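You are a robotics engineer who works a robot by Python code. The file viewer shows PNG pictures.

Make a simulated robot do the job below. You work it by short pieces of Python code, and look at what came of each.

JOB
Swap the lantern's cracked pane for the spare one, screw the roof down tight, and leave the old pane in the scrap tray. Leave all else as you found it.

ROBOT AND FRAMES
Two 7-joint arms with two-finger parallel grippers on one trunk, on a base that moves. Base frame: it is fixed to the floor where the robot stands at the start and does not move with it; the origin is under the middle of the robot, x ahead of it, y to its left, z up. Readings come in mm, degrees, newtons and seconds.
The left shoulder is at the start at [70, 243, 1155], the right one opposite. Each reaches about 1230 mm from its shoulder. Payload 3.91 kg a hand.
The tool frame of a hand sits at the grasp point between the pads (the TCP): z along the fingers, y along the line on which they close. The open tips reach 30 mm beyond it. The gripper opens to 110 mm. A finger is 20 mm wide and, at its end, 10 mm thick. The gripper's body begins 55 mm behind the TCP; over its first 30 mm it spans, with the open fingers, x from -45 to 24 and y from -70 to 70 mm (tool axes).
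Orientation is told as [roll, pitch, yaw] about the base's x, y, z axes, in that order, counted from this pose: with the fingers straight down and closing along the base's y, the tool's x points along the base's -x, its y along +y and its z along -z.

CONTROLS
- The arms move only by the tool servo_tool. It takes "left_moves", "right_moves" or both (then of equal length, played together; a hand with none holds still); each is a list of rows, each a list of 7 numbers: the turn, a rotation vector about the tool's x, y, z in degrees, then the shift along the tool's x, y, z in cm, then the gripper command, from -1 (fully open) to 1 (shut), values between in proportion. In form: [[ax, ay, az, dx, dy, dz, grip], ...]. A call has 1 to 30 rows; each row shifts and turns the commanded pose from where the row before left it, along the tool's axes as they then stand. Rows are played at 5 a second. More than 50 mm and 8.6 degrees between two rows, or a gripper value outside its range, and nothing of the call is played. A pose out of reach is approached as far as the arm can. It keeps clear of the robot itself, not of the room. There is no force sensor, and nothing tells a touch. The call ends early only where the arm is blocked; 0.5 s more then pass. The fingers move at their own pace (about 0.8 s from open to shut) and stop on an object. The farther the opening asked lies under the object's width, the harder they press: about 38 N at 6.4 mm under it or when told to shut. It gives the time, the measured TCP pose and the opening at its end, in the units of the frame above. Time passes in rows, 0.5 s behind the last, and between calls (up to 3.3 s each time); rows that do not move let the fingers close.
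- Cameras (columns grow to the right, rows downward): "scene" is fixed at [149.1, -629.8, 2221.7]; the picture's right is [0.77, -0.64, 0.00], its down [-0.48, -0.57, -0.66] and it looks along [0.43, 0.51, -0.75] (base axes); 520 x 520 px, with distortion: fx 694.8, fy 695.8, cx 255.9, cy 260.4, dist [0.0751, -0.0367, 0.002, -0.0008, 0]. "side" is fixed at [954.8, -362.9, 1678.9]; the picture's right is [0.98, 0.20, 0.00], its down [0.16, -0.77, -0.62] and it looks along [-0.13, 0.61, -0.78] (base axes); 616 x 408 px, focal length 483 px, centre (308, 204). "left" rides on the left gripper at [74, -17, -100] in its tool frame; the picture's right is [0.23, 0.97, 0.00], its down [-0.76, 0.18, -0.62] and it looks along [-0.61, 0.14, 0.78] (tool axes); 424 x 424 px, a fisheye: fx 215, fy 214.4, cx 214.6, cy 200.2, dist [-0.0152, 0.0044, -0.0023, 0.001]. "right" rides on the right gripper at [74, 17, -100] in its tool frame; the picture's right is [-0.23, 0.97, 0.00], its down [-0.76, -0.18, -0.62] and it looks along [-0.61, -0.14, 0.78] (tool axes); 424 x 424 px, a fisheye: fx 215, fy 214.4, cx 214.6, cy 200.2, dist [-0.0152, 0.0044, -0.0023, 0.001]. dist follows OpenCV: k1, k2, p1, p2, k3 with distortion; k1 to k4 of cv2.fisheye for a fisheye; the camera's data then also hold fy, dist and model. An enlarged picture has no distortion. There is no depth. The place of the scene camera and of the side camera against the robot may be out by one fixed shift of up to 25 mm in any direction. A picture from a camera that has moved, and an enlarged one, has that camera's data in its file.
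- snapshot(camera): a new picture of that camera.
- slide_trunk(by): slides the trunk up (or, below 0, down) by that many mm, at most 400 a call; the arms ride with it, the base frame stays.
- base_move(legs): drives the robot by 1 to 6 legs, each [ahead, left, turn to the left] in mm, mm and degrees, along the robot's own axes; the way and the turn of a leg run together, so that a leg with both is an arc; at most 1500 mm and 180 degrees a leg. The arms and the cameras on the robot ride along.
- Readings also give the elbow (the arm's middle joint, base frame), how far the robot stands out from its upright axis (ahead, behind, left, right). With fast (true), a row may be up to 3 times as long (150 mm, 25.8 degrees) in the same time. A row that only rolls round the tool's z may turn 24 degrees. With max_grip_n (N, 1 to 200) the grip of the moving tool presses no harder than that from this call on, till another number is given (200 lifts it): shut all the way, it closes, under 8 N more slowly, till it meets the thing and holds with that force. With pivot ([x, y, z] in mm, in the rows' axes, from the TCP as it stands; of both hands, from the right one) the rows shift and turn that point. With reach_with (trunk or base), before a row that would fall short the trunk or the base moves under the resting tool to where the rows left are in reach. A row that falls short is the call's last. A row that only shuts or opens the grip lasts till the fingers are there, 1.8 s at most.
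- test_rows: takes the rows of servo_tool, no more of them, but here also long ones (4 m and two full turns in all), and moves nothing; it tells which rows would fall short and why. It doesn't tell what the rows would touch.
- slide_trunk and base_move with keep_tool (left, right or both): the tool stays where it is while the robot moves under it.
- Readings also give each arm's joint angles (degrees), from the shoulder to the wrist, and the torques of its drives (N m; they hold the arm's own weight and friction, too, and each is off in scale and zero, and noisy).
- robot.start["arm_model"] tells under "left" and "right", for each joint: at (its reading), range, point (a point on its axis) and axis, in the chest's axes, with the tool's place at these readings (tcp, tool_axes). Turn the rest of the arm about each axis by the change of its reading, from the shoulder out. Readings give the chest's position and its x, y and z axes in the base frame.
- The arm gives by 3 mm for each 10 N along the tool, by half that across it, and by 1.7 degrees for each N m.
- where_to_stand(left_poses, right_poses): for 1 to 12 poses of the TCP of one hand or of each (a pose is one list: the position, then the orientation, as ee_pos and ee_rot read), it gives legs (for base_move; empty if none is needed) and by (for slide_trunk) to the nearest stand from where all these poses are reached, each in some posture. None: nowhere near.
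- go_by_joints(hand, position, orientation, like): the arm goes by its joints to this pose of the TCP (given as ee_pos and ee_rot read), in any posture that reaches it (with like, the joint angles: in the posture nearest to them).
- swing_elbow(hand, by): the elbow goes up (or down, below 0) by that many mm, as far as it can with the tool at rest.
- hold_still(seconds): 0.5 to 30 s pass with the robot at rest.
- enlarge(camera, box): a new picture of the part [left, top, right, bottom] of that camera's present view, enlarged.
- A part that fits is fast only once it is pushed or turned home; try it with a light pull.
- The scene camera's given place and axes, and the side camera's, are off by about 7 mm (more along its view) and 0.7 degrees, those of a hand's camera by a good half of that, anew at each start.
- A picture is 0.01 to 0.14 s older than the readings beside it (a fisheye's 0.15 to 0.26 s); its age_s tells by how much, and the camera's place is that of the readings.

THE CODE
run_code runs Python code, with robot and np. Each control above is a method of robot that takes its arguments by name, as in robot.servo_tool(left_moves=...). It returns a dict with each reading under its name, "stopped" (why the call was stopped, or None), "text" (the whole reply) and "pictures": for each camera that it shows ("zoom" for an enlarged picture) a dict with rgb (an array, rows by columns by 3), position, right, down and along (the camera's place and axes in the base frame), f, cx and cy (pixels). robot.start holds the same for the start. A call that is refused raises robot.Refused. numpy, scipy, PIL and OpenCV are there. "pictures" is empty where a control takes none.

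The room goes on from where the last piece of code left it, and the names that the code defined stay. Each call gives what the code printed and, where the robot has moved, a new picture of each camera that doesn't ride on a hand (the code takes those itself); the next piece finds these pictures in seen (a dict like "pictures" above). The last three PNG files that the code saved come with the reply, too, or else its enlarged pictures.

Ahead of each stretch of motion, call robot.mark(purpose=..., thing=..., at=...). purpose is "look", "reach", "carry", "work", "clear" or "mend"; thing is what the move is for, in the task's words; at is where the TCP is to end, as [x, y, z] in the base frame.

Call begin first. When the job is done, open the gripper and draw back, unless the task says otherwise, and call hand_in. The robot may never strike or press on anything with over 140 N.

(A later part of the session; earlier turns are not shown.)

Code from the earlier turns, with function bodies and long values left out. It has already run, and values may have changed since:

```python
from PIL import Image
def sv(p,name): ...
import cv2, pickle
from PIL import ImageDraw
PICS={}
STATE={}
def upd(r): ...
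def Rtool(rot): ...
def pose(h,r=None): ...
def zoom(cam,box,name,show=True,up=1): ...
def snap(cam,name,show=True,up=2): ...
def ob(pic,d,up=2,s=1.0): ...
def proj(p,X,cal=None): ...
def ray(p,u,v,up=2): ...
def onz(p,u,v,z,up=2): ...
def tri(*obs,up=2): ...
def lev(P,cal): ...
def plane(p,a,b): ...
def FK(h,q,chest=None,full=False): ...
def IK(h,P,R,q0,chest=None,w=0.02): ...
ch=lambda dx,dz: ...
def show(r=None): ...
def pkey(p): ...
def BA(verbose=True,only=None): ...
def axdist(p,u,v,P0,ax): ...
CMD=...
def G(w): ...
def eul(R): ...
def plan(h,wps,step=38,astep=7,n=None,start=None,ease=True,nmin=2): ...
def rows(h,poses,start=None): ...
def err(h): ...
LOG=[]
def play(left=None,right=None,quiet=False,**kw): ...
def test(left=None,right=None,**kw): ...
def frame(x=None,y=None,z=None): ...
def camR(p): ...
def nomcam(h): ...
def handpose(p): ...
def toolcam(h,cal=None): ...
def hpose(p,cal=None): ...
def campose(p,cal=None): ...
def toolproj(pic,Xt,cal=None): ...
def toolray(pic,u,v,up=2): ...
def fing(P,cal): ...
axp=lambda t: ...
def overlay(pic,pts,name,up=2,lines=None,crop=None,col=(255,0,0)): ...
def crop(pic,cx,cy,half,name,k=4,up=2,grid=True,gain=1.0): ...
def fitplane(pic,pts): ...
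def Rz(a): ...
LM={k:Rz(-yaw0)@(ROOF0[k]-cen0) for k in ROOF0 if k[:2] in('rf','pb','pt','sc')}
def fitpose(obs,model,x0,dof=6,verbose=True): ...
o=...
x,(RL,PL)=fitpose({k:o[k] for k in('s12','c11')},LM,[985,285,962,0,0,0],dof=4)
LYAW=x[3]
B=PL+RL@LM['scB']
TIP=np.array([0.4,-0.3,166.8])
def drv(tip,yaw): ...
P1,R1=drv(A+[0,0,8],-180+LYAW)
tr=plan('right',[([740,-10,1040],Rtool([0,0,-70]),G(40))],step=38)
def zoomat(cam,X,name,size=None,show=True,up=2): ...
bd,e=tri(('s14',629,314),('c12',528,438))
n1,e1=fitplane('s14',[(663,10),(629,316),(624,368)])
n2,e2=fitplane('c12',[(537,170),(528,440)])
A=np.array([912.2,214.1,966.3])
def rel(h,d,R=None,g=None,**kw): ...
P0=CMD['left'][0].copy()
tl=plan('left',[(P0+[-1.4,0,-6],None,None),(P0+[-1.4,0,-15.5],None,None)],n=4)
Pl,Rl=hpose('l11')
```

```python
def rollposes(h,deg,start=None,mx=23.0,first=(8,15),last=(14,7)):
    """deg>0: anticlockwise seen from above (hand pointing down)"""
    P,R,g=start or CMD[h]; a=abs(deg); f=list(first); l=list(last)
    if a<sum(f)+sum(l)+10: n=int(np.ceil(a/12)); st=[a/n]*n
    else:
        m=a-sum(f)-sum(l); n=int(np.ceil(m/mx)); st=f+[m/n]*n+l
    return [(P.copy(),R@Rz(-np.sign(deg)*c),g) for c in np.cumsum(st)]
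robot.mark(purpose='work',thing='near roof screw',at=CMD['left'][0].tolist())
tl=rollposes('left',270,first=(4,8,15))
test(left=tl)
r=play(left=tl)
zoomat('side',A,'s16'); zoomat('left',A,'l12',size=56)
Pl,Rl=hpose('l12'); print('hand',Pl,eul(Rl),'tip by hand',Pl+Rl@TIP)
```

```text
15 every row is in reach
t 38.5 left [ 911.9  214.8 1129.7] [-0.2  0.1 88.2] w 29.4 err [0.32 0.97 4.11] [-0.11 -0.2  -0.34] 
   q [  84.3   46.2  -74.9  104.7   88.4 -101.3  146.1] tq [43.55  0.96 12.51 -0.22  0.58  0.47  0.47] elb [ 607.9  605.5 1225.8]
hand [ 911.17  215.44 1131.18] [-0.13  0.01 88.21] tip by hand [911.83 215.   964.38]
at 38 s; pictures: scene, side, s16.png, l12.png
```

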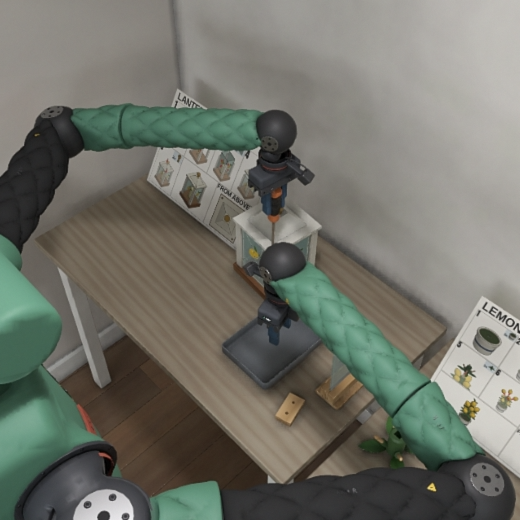

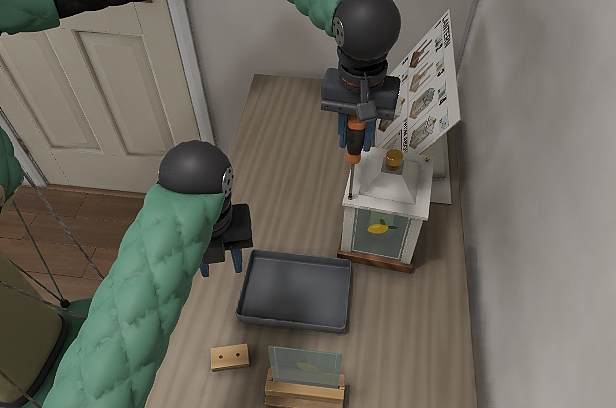

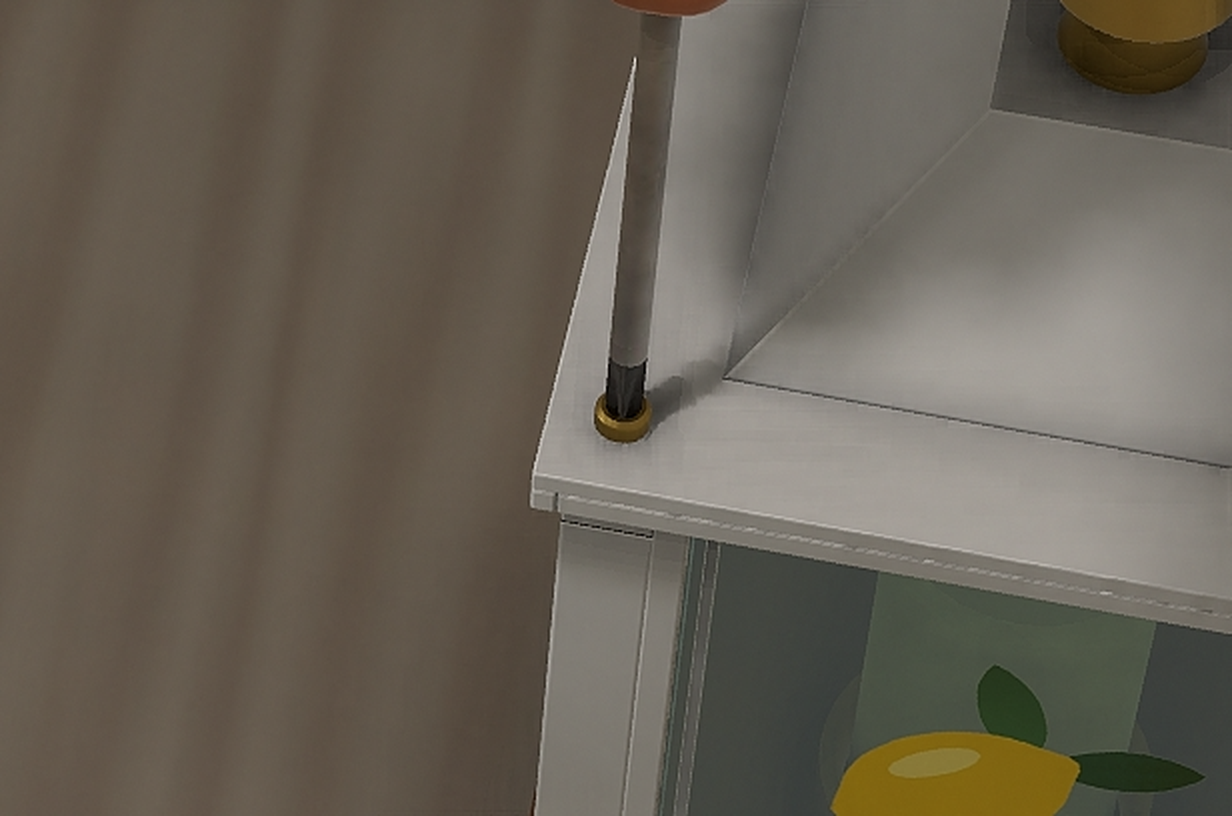

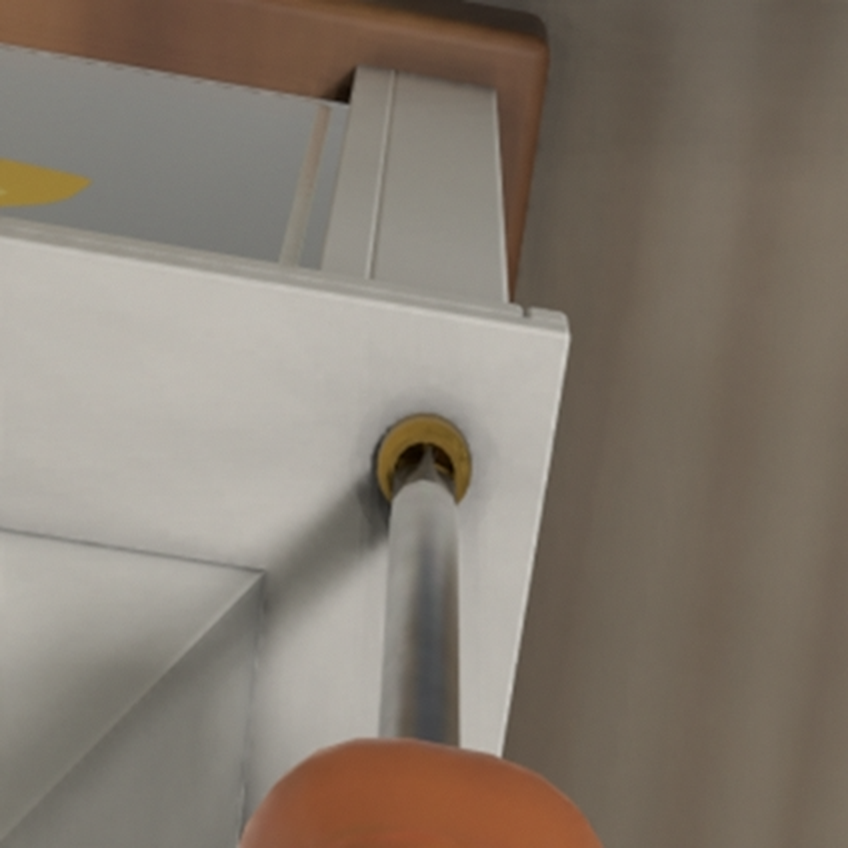

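```python
def brass(pic,X,half=45):
    p=PICS[pic]; a=p['rgb'].astype(float); u,v=proj(p,X); u=int(u);v=int(v)
    r,g,b_=a[...,0],a[...,1],a[...,2]
    m=((r-b_)/(r+g+b_+1)>0.2)&(r>35)&(g>0.58*r)
    w=np.zeros_like(m); w[max(0,v-half):v+half//2,max(0,u-half//2):u+half//2]=True; m&=w
    ys,xs=np.nonzero(m); rowsn=m.sum(1)
    return dict(n=len(xs),top=np.percentile(ys,0.5),bot=np.percentile(ys,99.5),l=xs.min(),r=xs.max(),cy=ys.mean().round(2),cx=xs.mean().round(2))
print(brass('s15',A),brass('s16',A))
print('px per mm',proj('s16',A+[0,0,1])-proj('s16',A))
Pin=CMD['left'][0].copy()
up=plan('left',[(Pin+[0,0,10],None,None)],n=2)
back=rollposes('left',-270,start=up[-1],mx=23.9,first=(16,),last=(16,))
print(len(back))
r=play(left=up+back)
zoomat('side',A,'s17'); zoomat('left',A,'l13',size=56)
```

```text
{'n': 366, 'top': np.float64(199.825), 'bot': np.float64(221.0), 'l': np.int64(297), 'r': np.int64(325), 'cy': np.float64(212.3), 'cx': np.float64(310.36)} {'n': 365, 'top': np.float64(198.82), 'bot': np.float64(220.0), 'l': np.int64(297), 'r': np.int64(324), 'cy': np.float64(211.28), 'cx': np.float64(310.38)}
px per mm [ 0.2  -2.02]
12
t 41.8 left [ 910.8  215.  1136.5] [  0.1  -0.1 178.7] w 29.4 err [-0.78  1.17  0.91] [-0.1   0.1   0.16] 
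   q [  85.3   46.4  -75.7  104.8   89.2 -101.1 -123.3] tq [51.69  0.65 17.39 -0.4   0.38  0.42  0.52] elb [ 608.2  608.8 1236. ]
at 42 s; pictures: scene, side, s17.png, l13.png
```

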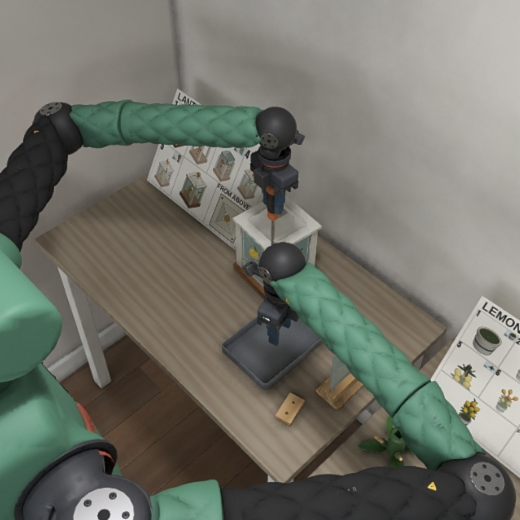

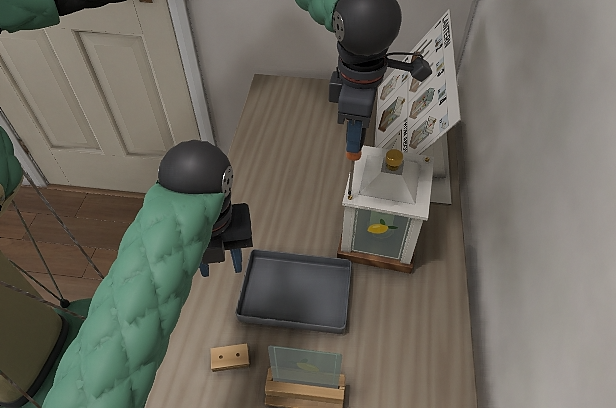

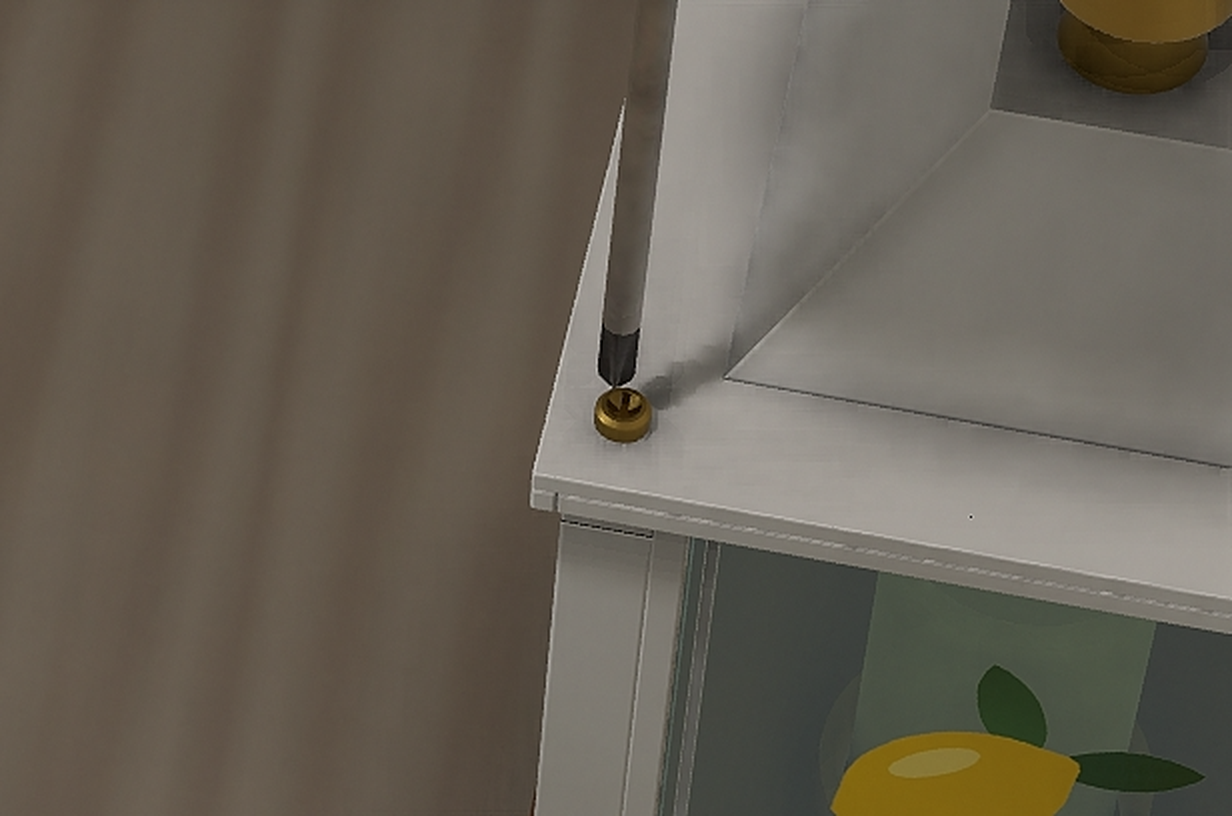

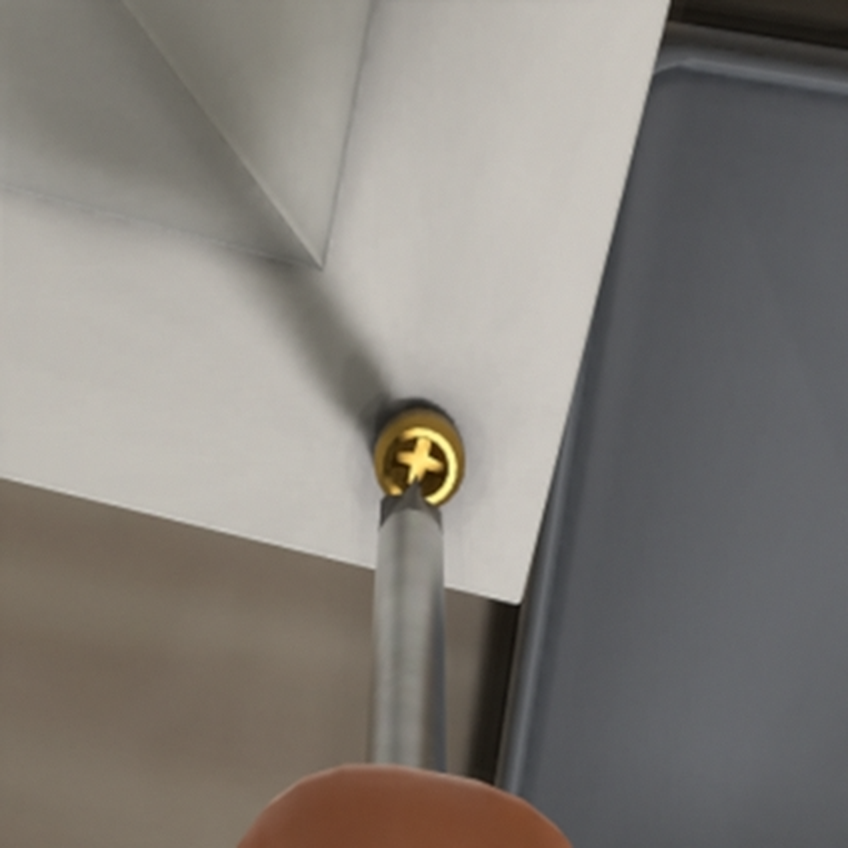

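```python
for pic,tp,sc in(('l8',(443,268),None),('l10',(429,481),(420,475)),('l11',(429,434),None),('l12',(429,444),None),('l13',(416,481),(420,465))):
    C,d=toolray(pic,*tp); Pl,Rl=hpose(pic)
    print(pic,PICS[pic]['box'],C+d*(162-C[2])/d[2], None if sc is None else (onz(pic,*sc,966.5), Pl+Rl@TIP))
print(brass('s17',A))
print([ (l['time'],l['left_ee_pos'],l['left_ee_rot']) for l in LOG[-4:]])
```

```text
l8 [178, 95, 240, 157] [  3.05  -0.36 162.  ] None
l10 [np.int64(182), np.int64(83), np.int64(238), np.int64(139)] [  2.63  -0.45 162.  ] (array([911.83, 214.39, 966.5 ]), array([913.29, 214.05, 977.01]))
l11 [np.int64(182), np.int64(86), np.int64(238), np.int64(142)] [  2.79  -0.43 162.  ] None
l12 [np.int64(182), np.int64(85), np.int64(238), np.int64(141)] [  3.29  -0.6  162.  ] None
l13 [np.int64(183), np.int64(83), np.int64(239), np.int64(139)] [  2.63  -0.41 162.  ] (array([911.37, 214.83, 966.5 ]), array([909.8 , 215.24, 969.98]))
{'n': 538, 'top': np.float64(194.0), 'bot': np.float64(220.0), 'l': np.int64(297), 'r': np.int64(324), 'cy': np.float64(208.02), 'cx': np.float64(310.66)}
[(33.9, [913.9, 215.3, 1143.8], [0.4, 0.1, 178.7]), (35.1, [912.0, 214.6, 1128.3], [0.2, 0.1, 178.3]), (38.5, [911.9, 214.8, 1129.7], [-0.2, 0.1, 88.2]), (41.8, [910.8, 215.0, 1136.5], [0.1, -0.1, 178.7])]
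at 42 s; pictures: none, as the robot has not moved
```

```python
def brassness(p):
    a=p['rgb'].astype(float); r,g,b_=a[...,0],a[...,1],a[...,2]
    return np.clip(((r-b_)/(r+g+b_+1)-0.08)/0.2,0,1)*np.clip((g/(r+1)-0.5)/0.1,0,1)
LBOX=[182,84,238,140]
def screw_in_hand(name,gap):
    """offset (world xy) from the tip to the screw's centre, seen by the left camera; gap = tip above the head's top"""
    p=zoom('left',LBOX,name,show=False); m=(brassness(p)>0.6).astype(np.uint8)
    m[:150]=0; m[300:]=0; m[:,:150]=0; m[:,275:]=0
    m=cv2.morphologyEx(m,cv2.MORPH_CLOSE,np.ones((3,3),np.uint8))
    n,lab,st,ce=cv2.connectedComponentsWithStats(m); i=1+np.argmax(st[1:,4]); l,t,w,h=st[i,:4]
    u=(l+(w-1)/2+.5)*2-.5; v=(t+.5)*2-.5+52*w/44.5
    C,d=toolray(name,u,v); X=C+d*(TIP[2]+gap-C[2])/d[2]
    R=CMD['left'][1]; off=R@np.r_[(X-TIP)[:2],0]
    p['uv']=(u,v); return off,w
def rise(pic,ref,X):
    """how far (mm) the head in pic is above that in ref (side camera, same box)"""
    a=brassness(PICS[ref]); b_=brassness(PICS[pic]); u,v=proj(ref,X); u=int(round(u));v=int(round(v))
    k=proj(ref,X+[0,0,1])-proj(ref,X); best=[]
    ys,xs=np.mgrid[v-11:v+12,u-17:u+18]; wgt=np.ones(xs.shape); wgt[(np.abs(xs-u)<11)&(ys<v+1)]=0
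    from scipy.ndimage import map_coordinates, gaussian_filter
    a=gaussian_filter(a,0.8); b_=gaussian_filter(b_,0.8); T=a[ys,xs]
    for dz in np.arange(-14,14,0.05):
        S=map_coordinates(b_,[ys+k[1]*dz,xs+k[0]*dz],order=1); best.append((np.sum(wgt*(S-T)**2),dz))
    return round(min(best)[1],2),round(min(best)[0],1)
def montage(pics,X,name,half=40,k=3):
    ims=[]
    for pic in pics:
        u,v=(proj(pic,X)+.5)*2-.5 if 'uv' not in PICS[pic] else PICS[pic]['uv']
        im=crop(pic,int(u),int(v),half*2,None,k=max(1,k-1),grid=False,gain=1.3); ImageDraw.Draw(im).text((4,4),pic,fill=(255,255,0)); ims.append(im)
    W=ims[0].width; n=min(4,len(ims)); o=Image.new('RGB',(W*n,W*((len(ims)+n-1)//n)))
    for i,im in enumerate(ims): o.paste(im,(W*(i%n),W*(i//n)))
    o.save(name+'.png')
zoomat('side',A,'sA1',show=False)
print(screw_in_hand('lA1',3.5),PICS['lA1']['uv'])
def cycle(off,dz,deg=270,lift=10):
    P,R,g=CMD['left']; Pn=P+[off[0],off[1],0]
    dn=[(Pn+[0,0,-3.0],R,g),(Pn+[0,0,-lift+dz],R,g)]
    st=rollposes('left',deg,start=dn[-1],mx=23.9,first=(7,),last=())
    up=plan('left',[(st[-1][0]+[0,0,lift],None,None)],n=2,start=st[-1])
    bk=rollposes('left',-deg,start=up[-1],mx=23.9,first=(16,),last=(16,))
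    return dn+st+up+bk
off,w=screw_in_hand('lA1',3.5)
tl=cycle(off,0.9); print(len(tl))
r=play(left=tl)
zoomat('side',A,'sA2',show=False); off,w=screw_in_hand('lA2',3.5); print(off,w,rise('sA2','sA1',A+[0,0,.5]))
montage(['sA1','sA2','lA1','lA2'],A,'m')
```

```text
(array([ 1.46, -0.44,  0.  ]), np.int32(44)) (np.float64(433.5), np.float64(451.9157303370786))
29
t 48.1 left [ 912.2  214.1 1138.5] [  0.    0.  178.9] w 29.4 err [-0.84  0.71  2.01] [0.   0.   0.36] 
   q [  84.4   46.1  -74.8  104.7   88.6 -101.5 -123.4] tq [52.26  1.88 17.42  0.11  0.47  0.39  0.45] elb [ 607.3  608.1 1235.3]
[-0.87 -0.1   0.  ] 44 (np.float64(0.6), np.float64(2.2))
at 48 s; pictures: scene, side, m.png
```

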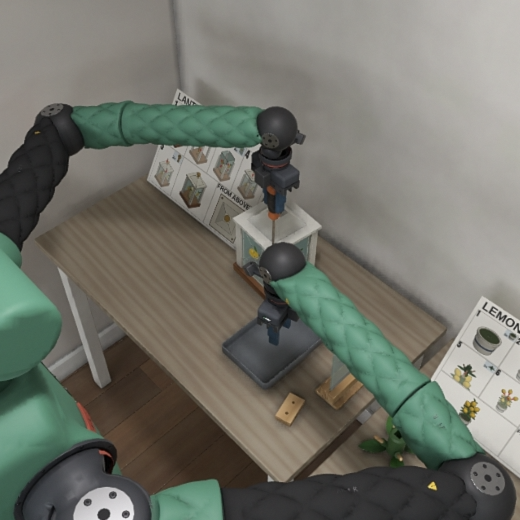

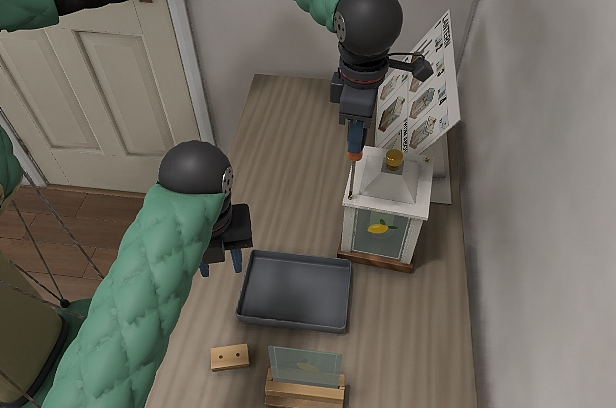

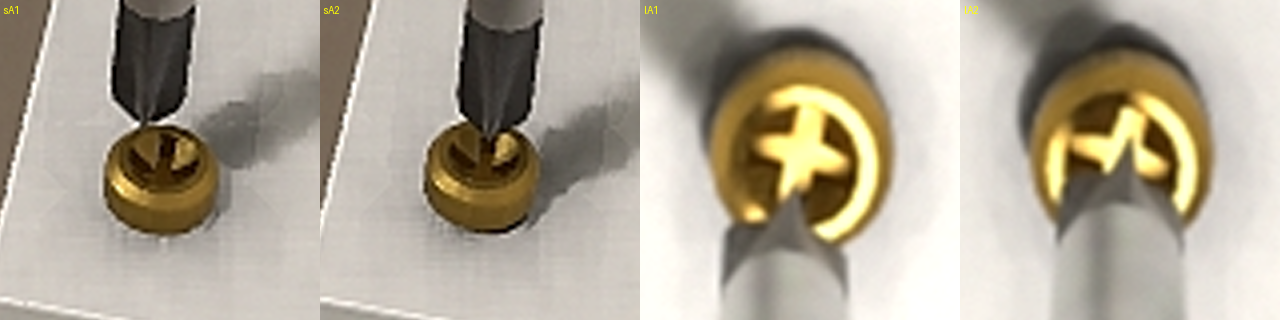

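```python
def unscrew(tag,X,k,h,off,nmax=6):
    pics=[]
    for i in range(nmax):
        r=play(left=cycle(off*0.65,0.6),quiet=True)
        if r['stopped']: break
        k+=1
        zoom('side',PICS['s%s%d'%(tag,k-1)]['box'],'s%s%d'%(tag,k),show=False)
        dz,q=rise('s%s%d'%(tag,k),'s%s%d'%(tag,k-1),X+[0,0,h]); h+=dz
        off,w=screw_in_hand('l%s%d'%(tag,k),3.5)
        print(k,'rise',dz,q,'total',round(h,2),'off',off,w,r['left_ee_pos'],r['left_ee_rot'],r['left_width'])
        pics+=['s%s%d'%(tag,k),'l%s%d'%(tag,k)]
        if dz<0.4 or dz>0.85 or np.linalg.norm(off)>2.8: break
    montage(pics[-8:],X+[0,0,h],'m')
    return k,h,off
kA,hA,off=unscrew('A',A,2,1.15,off,4)
```

```text
3 rise 0.55 0.9 total 1.7 off [-0.41  0.39  0.  ] 44 [912.2, 214.0, 1137.7] [0.0, -0.1, 178.9] 29.4
4 rise 0.55 2.0 total 2.25 off [0.2 1.1 0. ] 44 [912.3, 215.3, 1138.5] [0.3, -0.1, 178.9] 29.4
5 rise 0.65 1.6 total 2.9 off [ 0.3  -0.27  0.  ] 44 [911.9, 215.6, 1138.7] [0.1, 0.0, 178.6] 29.4
6 rise -0.05 8.6 total 2.85 off [ 0.05 -0.91  0.  ] 44 [912.7, 215.1, 1138.6] [0.1, -0.1, 178.8] 29.4
at 73 s; pictures: scene, side, m.png
```

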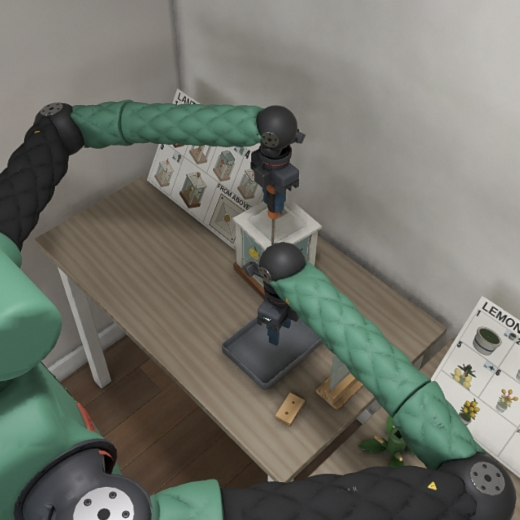

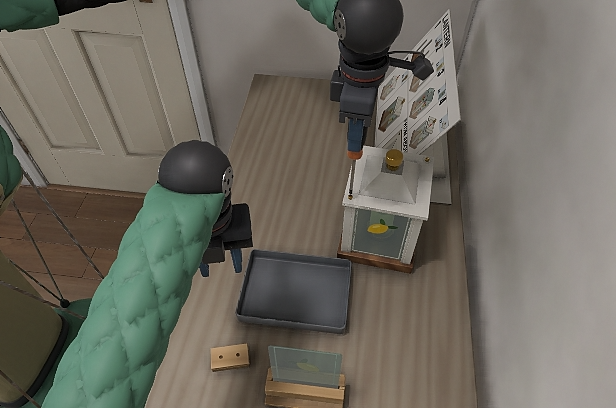

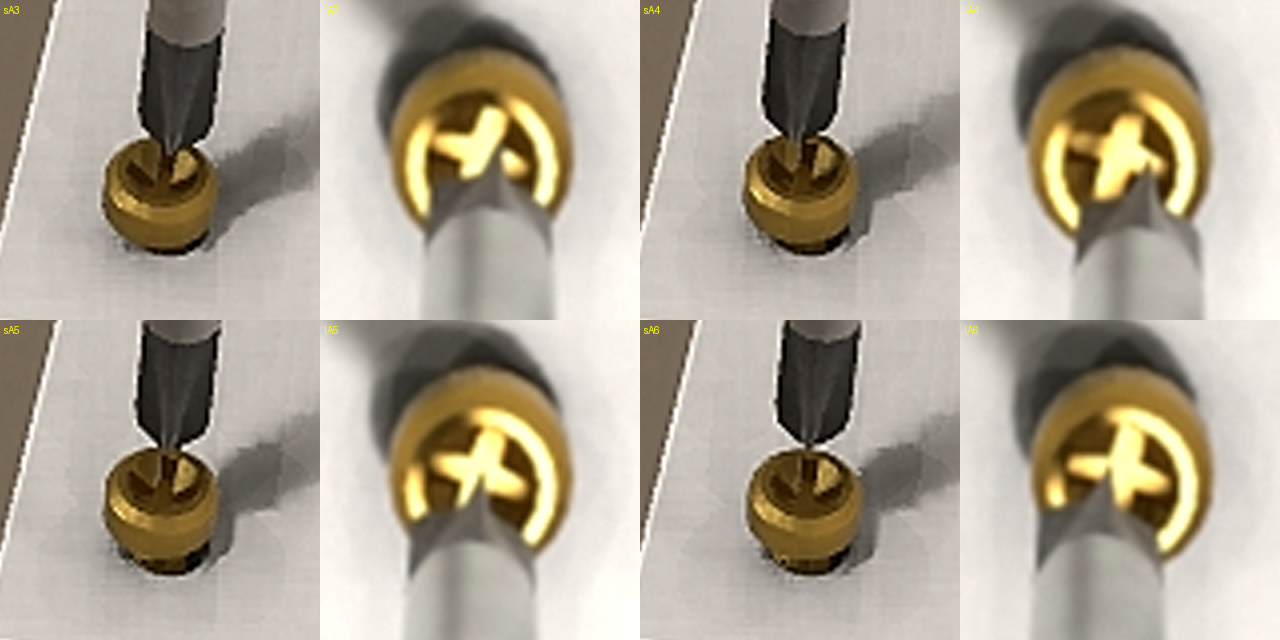

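```python
zoomat('side',B,'sB0',show=False)
robot.mark(purpose='reach',thing='far roof screw',at=[1050,344,1130])
r=play(left=rel('left',[0,0,34],n=3))
b0={h:pose(h)[0] for h in('left','right')}; xy0=np.array(STATE['robot x, y, heading'])
r=upd(robot.base_move(legs=[[75,0,0]])); print(r['text'])
for h in('left','right'): print(h,pose(h)[0]-b0[h])
```

```text
t 74.2 left [ 912.6  214.8 1174.6] [  0.2  -0.1 178.6] w 29.4 err [0.06 0.68 1.71] [-0.2   0.1   0.06] 
   q [  86.5   45.7  -73.5  103.9   90.8 -104.  -123.5] tq [50.77  0.35 16.88 -0.76  0.31  0.44  0.44] elb [ 612.5  604.2 1252.6]
time: 76.2
left_ee_pos: [988.5, 214.9, 1172.5]
left_ee_rot: [0.2, -0.2, 178.6]
left_width: 29.4
left_joint angles: [86.5, 45.7, -73.5, 104.0, 90.7, -104.0, -123.5]
left_joint torques: [52.3, 1.16, 17.63, -0.49, 0.45, 0.28, 0.48]
left_elbow: [687.0, 606.0, 1249.0]
right_ee_pos: [815.4, -9.7, 1040.6]
right_ee_rot: [-0.1, -0.1, -70.1]
right_width: 40.3
right_joint angles: [81.2, 33.2, -83.5, 122.4, -96.0, 95.4, -21.5]
right_joint torques: [40.97, 0.87, 21.35, 0.65, -0.47, -0.26, 0.14]
right_elbow: [751.5, -506.3, 1196.2]
trunk travel left (down, up): [-708.0, 232.0]
robot x, y, heading: [215.4, 1.4, 0.0]
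stands out: [876.0, 270.0, 698.0, 586.0]
chest position: [226.6, 1.3, 1262.2]
chest axes: [[0.9999, 0.0001, -0.0109], [-0.0001, 1.0, -0.0012], [0.0109, 0.0012, 0.9999]]
left [75.9  0.1 -2.1]
right [75.8 -0.2 -0.4]
at 76 s; pictures: scene, side, 135_zoom.png
```

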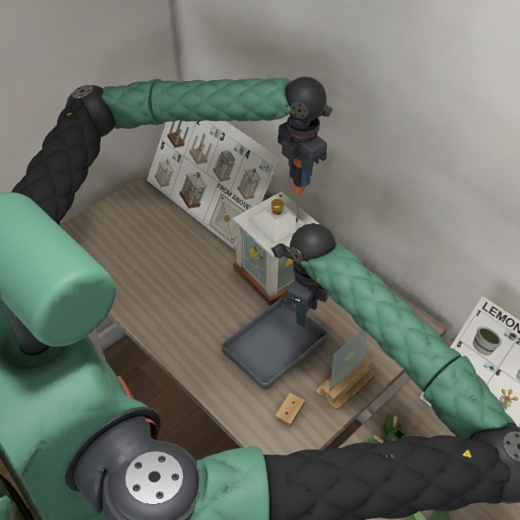

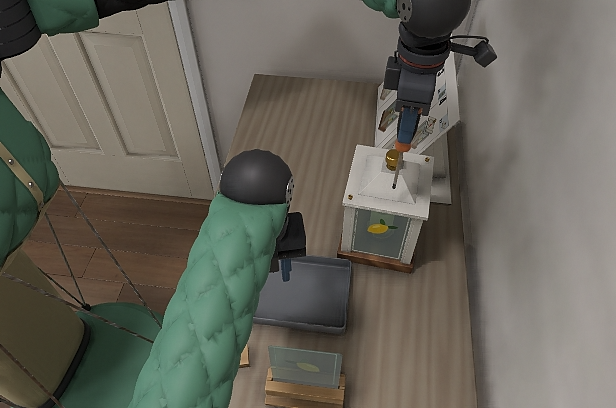

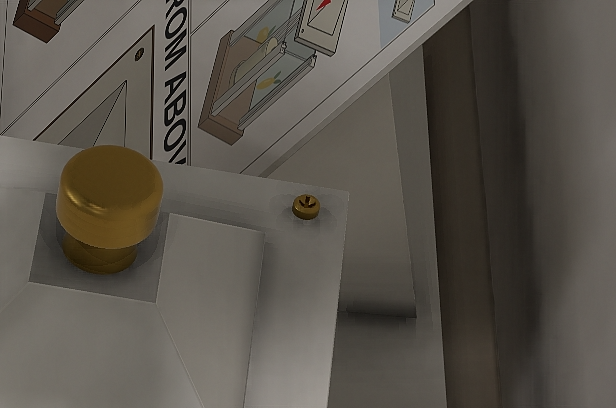

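```python
for h in('left','right'): CMD[h][0]=CMD[h][0]+[75.6,0,0]
Bs=onz('sB0',307.3,201.5,966.3,up=1); print(Bs,B)
B=np.array([(Bs[0]+B[0]-1)/2,(Bs[1]+B[1])/2,966.3])
dA=np.array([912.54,214.1,0])-np.array([912.2,214.1,0])
Pb=np.array([B[0]+0.3,B[1],1136.6])
tl=plan('left',[([1035,262,1168],None,None),(Pb+[0,-8,12],None,None),(Pb,None,None)],step=26)
r=play(left=tl)
zoomat('side',B,'sB0'); off,w=screw_in_hand('lB0',4.5); print(off,w)
Image.fromarray(PICS['lB0']['rgb']).resize((848,848),Image.LANCZOS).save('lB0.png')
zoomat('scene',B,'cB0')
```

```text
[1049.99  344.39  966.3 ] [1050.75  344.05  966.29]
t 78.4 left [1049.9  344.6 1136.7] [  0.2  -0.1 178.6] w 29.4 err [-0.27  0.38  0.1 ] [-0.2   0.1   0.06] 
   q [  84.    51.4  -73.8   94.2   86.8 -101.4 -139.5] tq [51.82  3.18 17.78  1.01  0.26  0.46  0.48] elb [ 648.8  645.3 1236. ]
[1.97 1.26 0.  ] 44
at 78 s; pictures: scene, side, sB0.png, lB0.png, cB0.png
```

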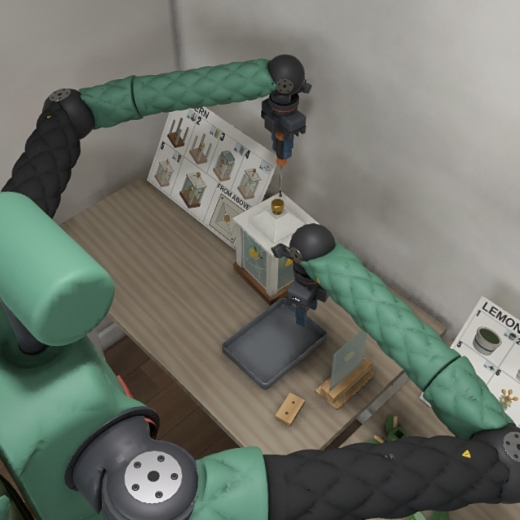

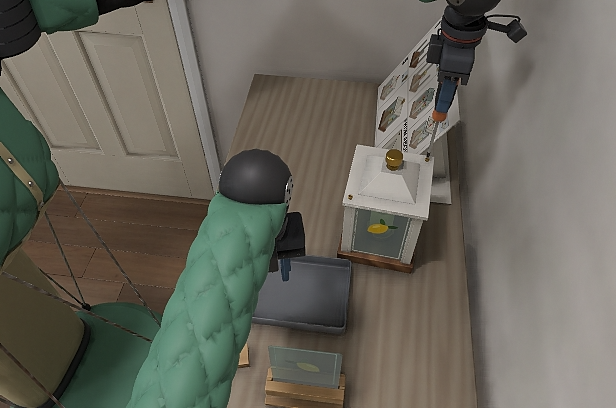

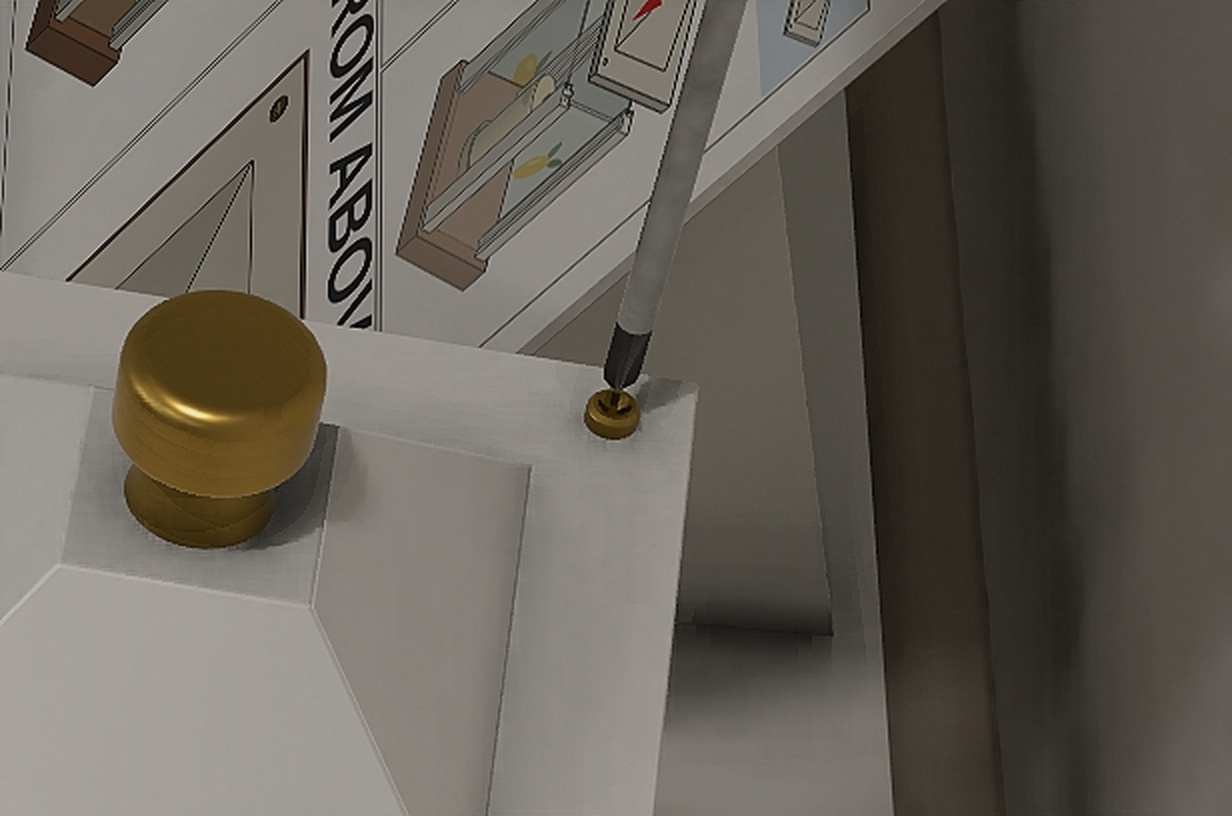

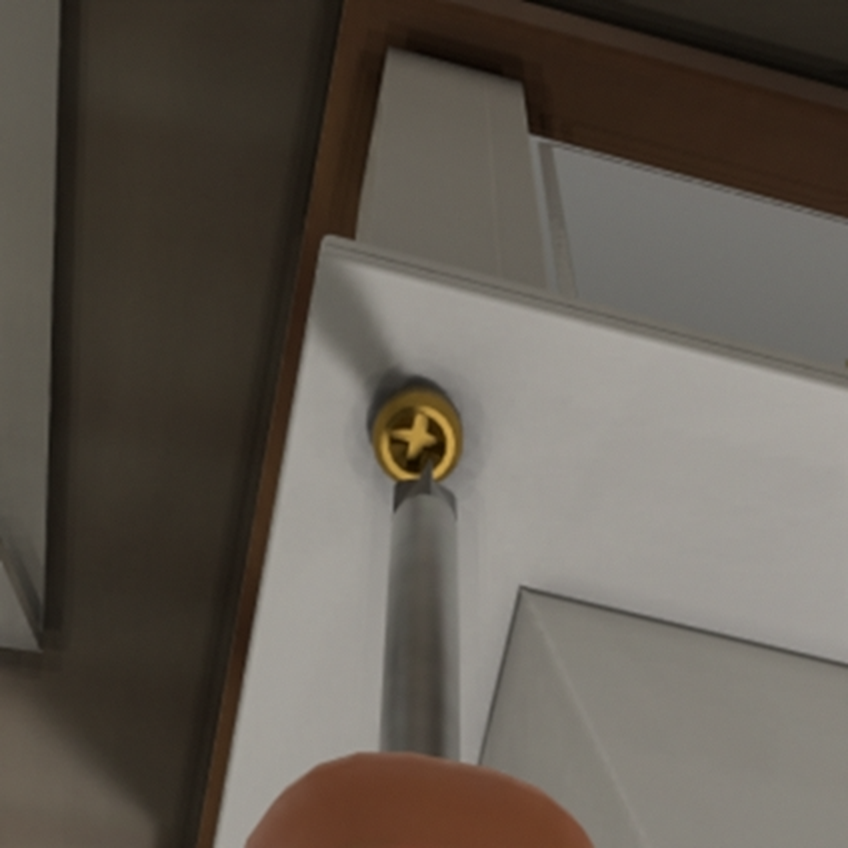

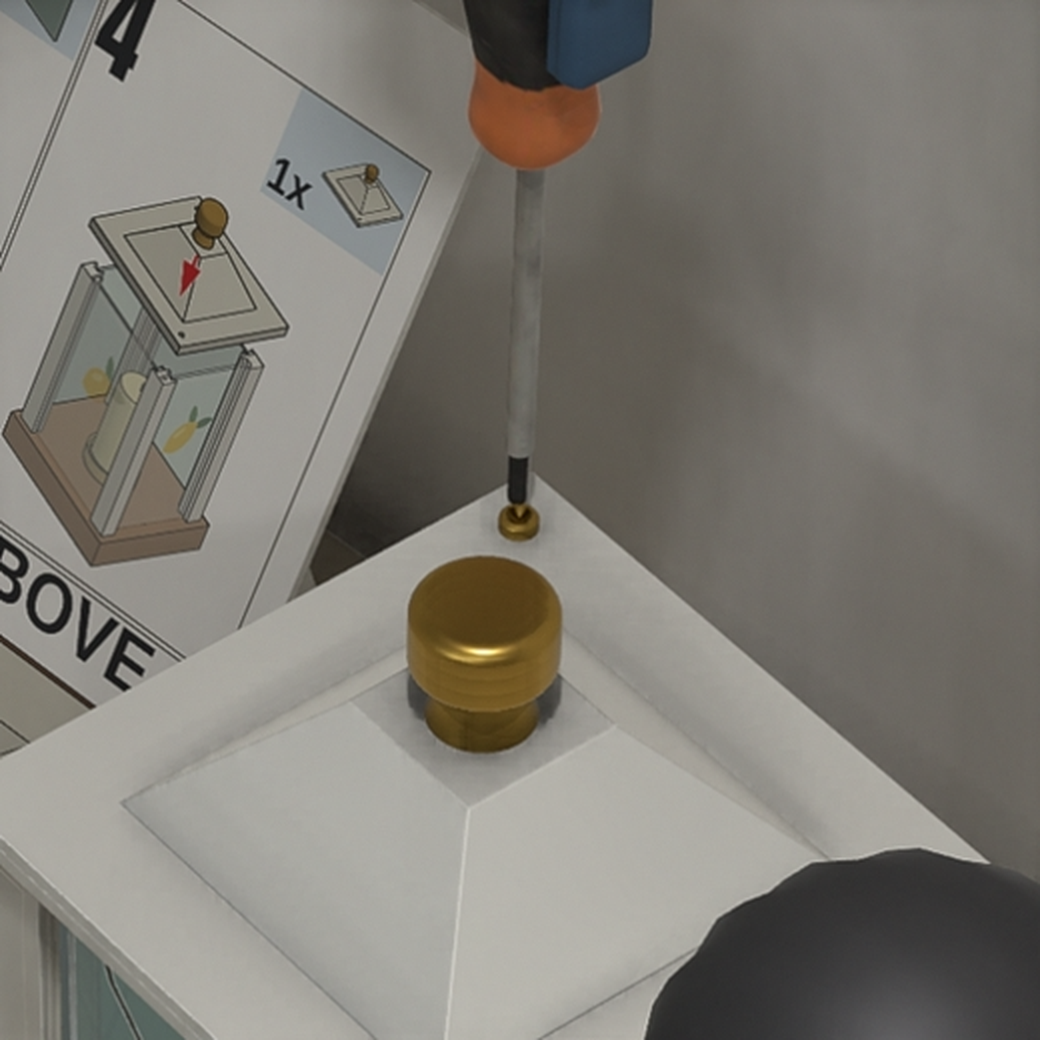

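```python
print(PICS['lB0']['age_s'],PICS['lB0']['st']['time'])
off,w=screw_in_hand('lB0b',5); print(off,w,PICS['lB0b']['age_s'],PICS['lB0b']['st']['time'],PICS['lB0b']['uv'],PICS['lB0']['uv'])
zoomat('side',B,'sB0b')
Image.fromarray(PICS['lB0b']['rgb']).resize((848,848),Image.LANCZOS).save('lB0b.png')
```

```text
0.232 78.4
[1.84 1.24 0.  ] 44 0.232 78.4 (np.float64(417.5), np.float64(439.9157303370786)) (np.float64(417.5), np.float64(439.9157303370786))
at 78 s; pictures: sB0b.png, lB0b.png
```

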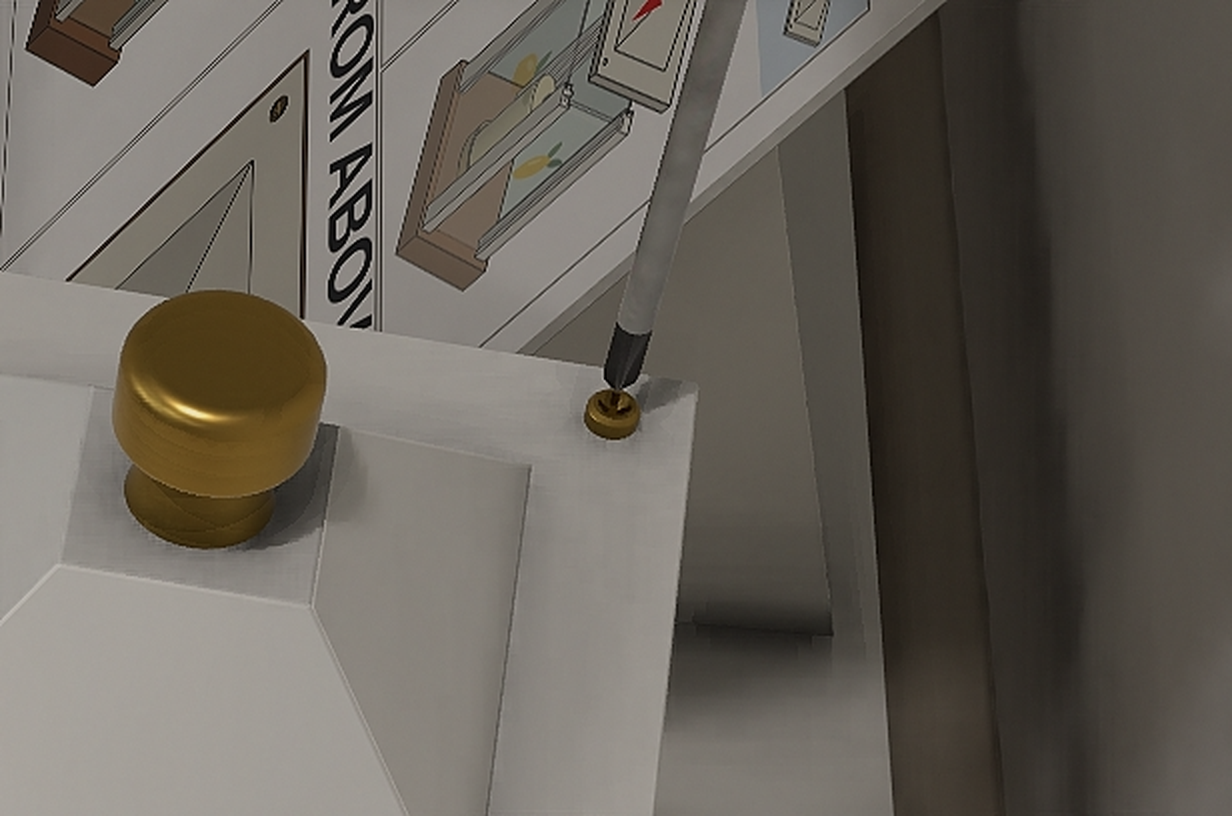

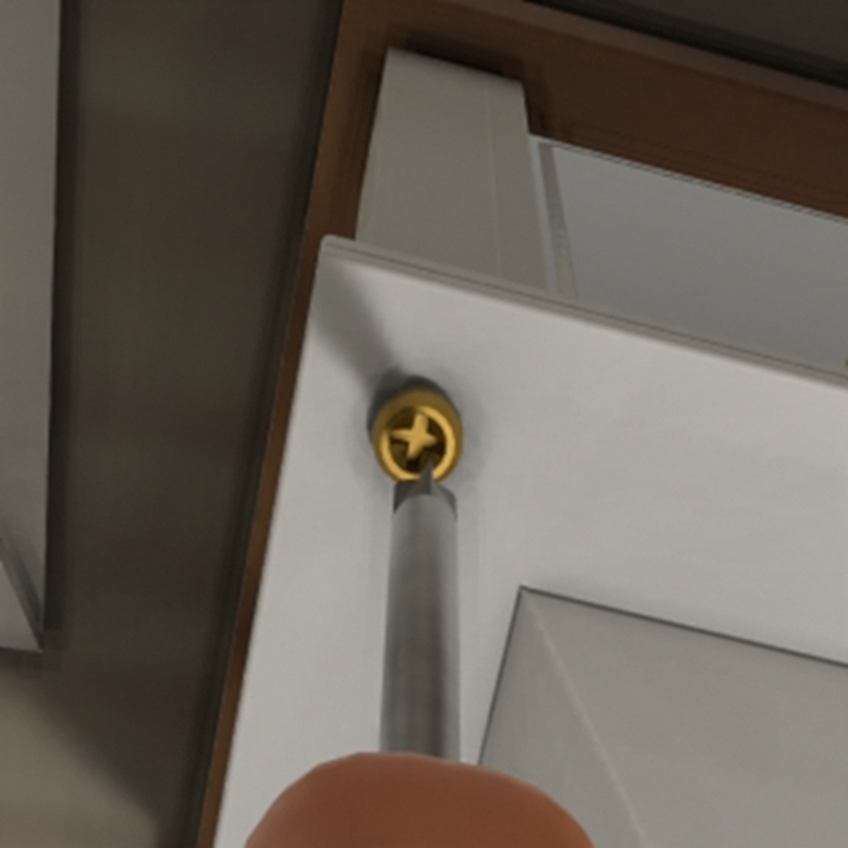

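```python
robot.mark(purpose='work',thing='far roof screw',at=(CMD['left'][0]-[0,0,8]).tolist())
kB,hB,off=unscrew('B',B,0,0.0,np.array([0.4,0,0]),5)
```

```text
1 rise 0.55 1.0 total 0.55 off [ 0.23 -0.88  0.  ] 44 [1050.6, 344.8, 1137.8] [0.2, -0.4, 178.8] 29.4
2 rise 0.6 1.3 total 1.15 off [1.08 0.48 0.  ] 44 [1051.0, 344.8, 1137.9] [0.2, -0.5, 178.8] 29.4
3 rise 0.55 1.1 total 1.7 off [-1.25 -0.67  0.  ] 45 [1052.0, 344.1, 1138.0] [0.0, -0.1, 178.7] 29.4
4 rise 0.65 1.2 total 2.35 off [ 1.2  -0.09  0.  ] 44 [1048.7, 345.1, 1140.0] [0.3, -0.5, 178.8] 29.4
5 rise 0.55 1.2 total 2.9 off [-0.26  0.62  0.  ] 44 [1051.0, 343.7, 1139.4] [0.2, -0.2, 179.0] 29.4
at 110 s; pictures: scene, side, m.png
```

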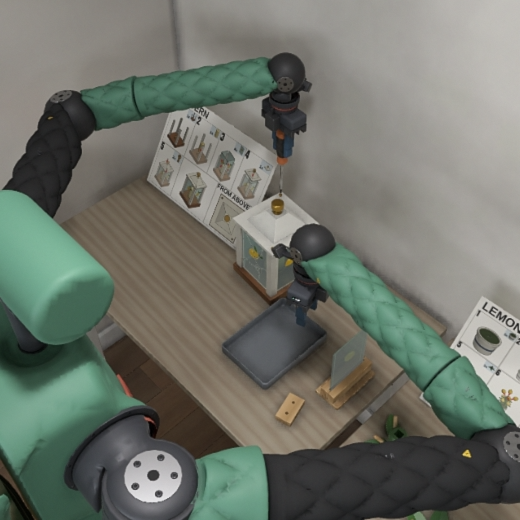

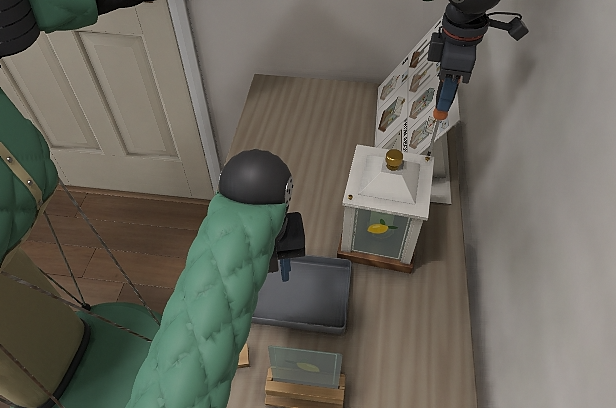

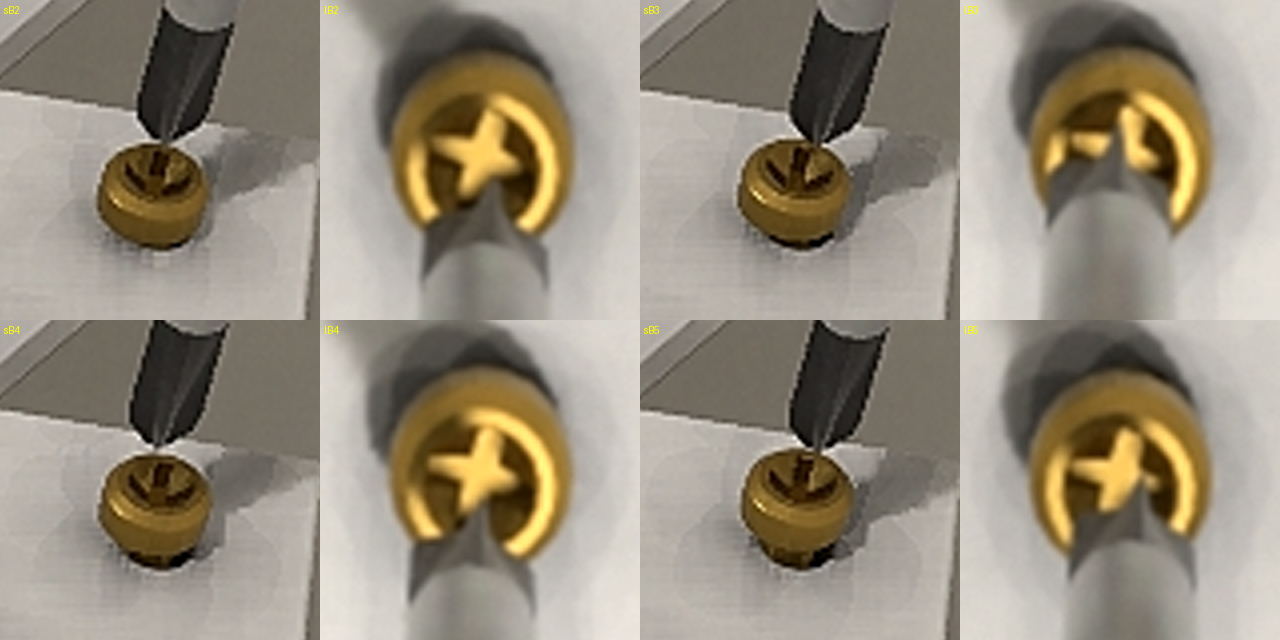

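```python
tl=cycle(off*0.65,0.6)[:17]
r=play(left=tl)
zoom('side',PICS['sB5']['box'],'sB6',show=False); print(rise('sB6','sB5',B+[0,0,2.9]))
zoom('side',PICS['sA6']['box'],'sA7',show=False); print(rise('sA7','sA6',A+[0,0,2.9]))
montage(['sB5','sB6'],B+[0,0,3],'m')
zoomat('side',A,'s18')
```

```text
t 113.5 left [1049.7  344.6 1140.7] [ 0.   0.3 88.5] w 29.4 err [-1.39  0.73  0.5 ] [-0.3   0.01 -0.04] 
   q [  78.5   49.9  -65.4   94.1   83.4 -105.7  130.2] tq [51.48  5.32 16.34  1.49  0.39  0.41  0.48] elb [ 654.6  638.4 1205.7]
(np.float64(0.3), np.float64(13.4))
(np.float64(-0.05), np.float64(1.2))
at 113 s; pictures: scene, side, m.png, s18.png
```

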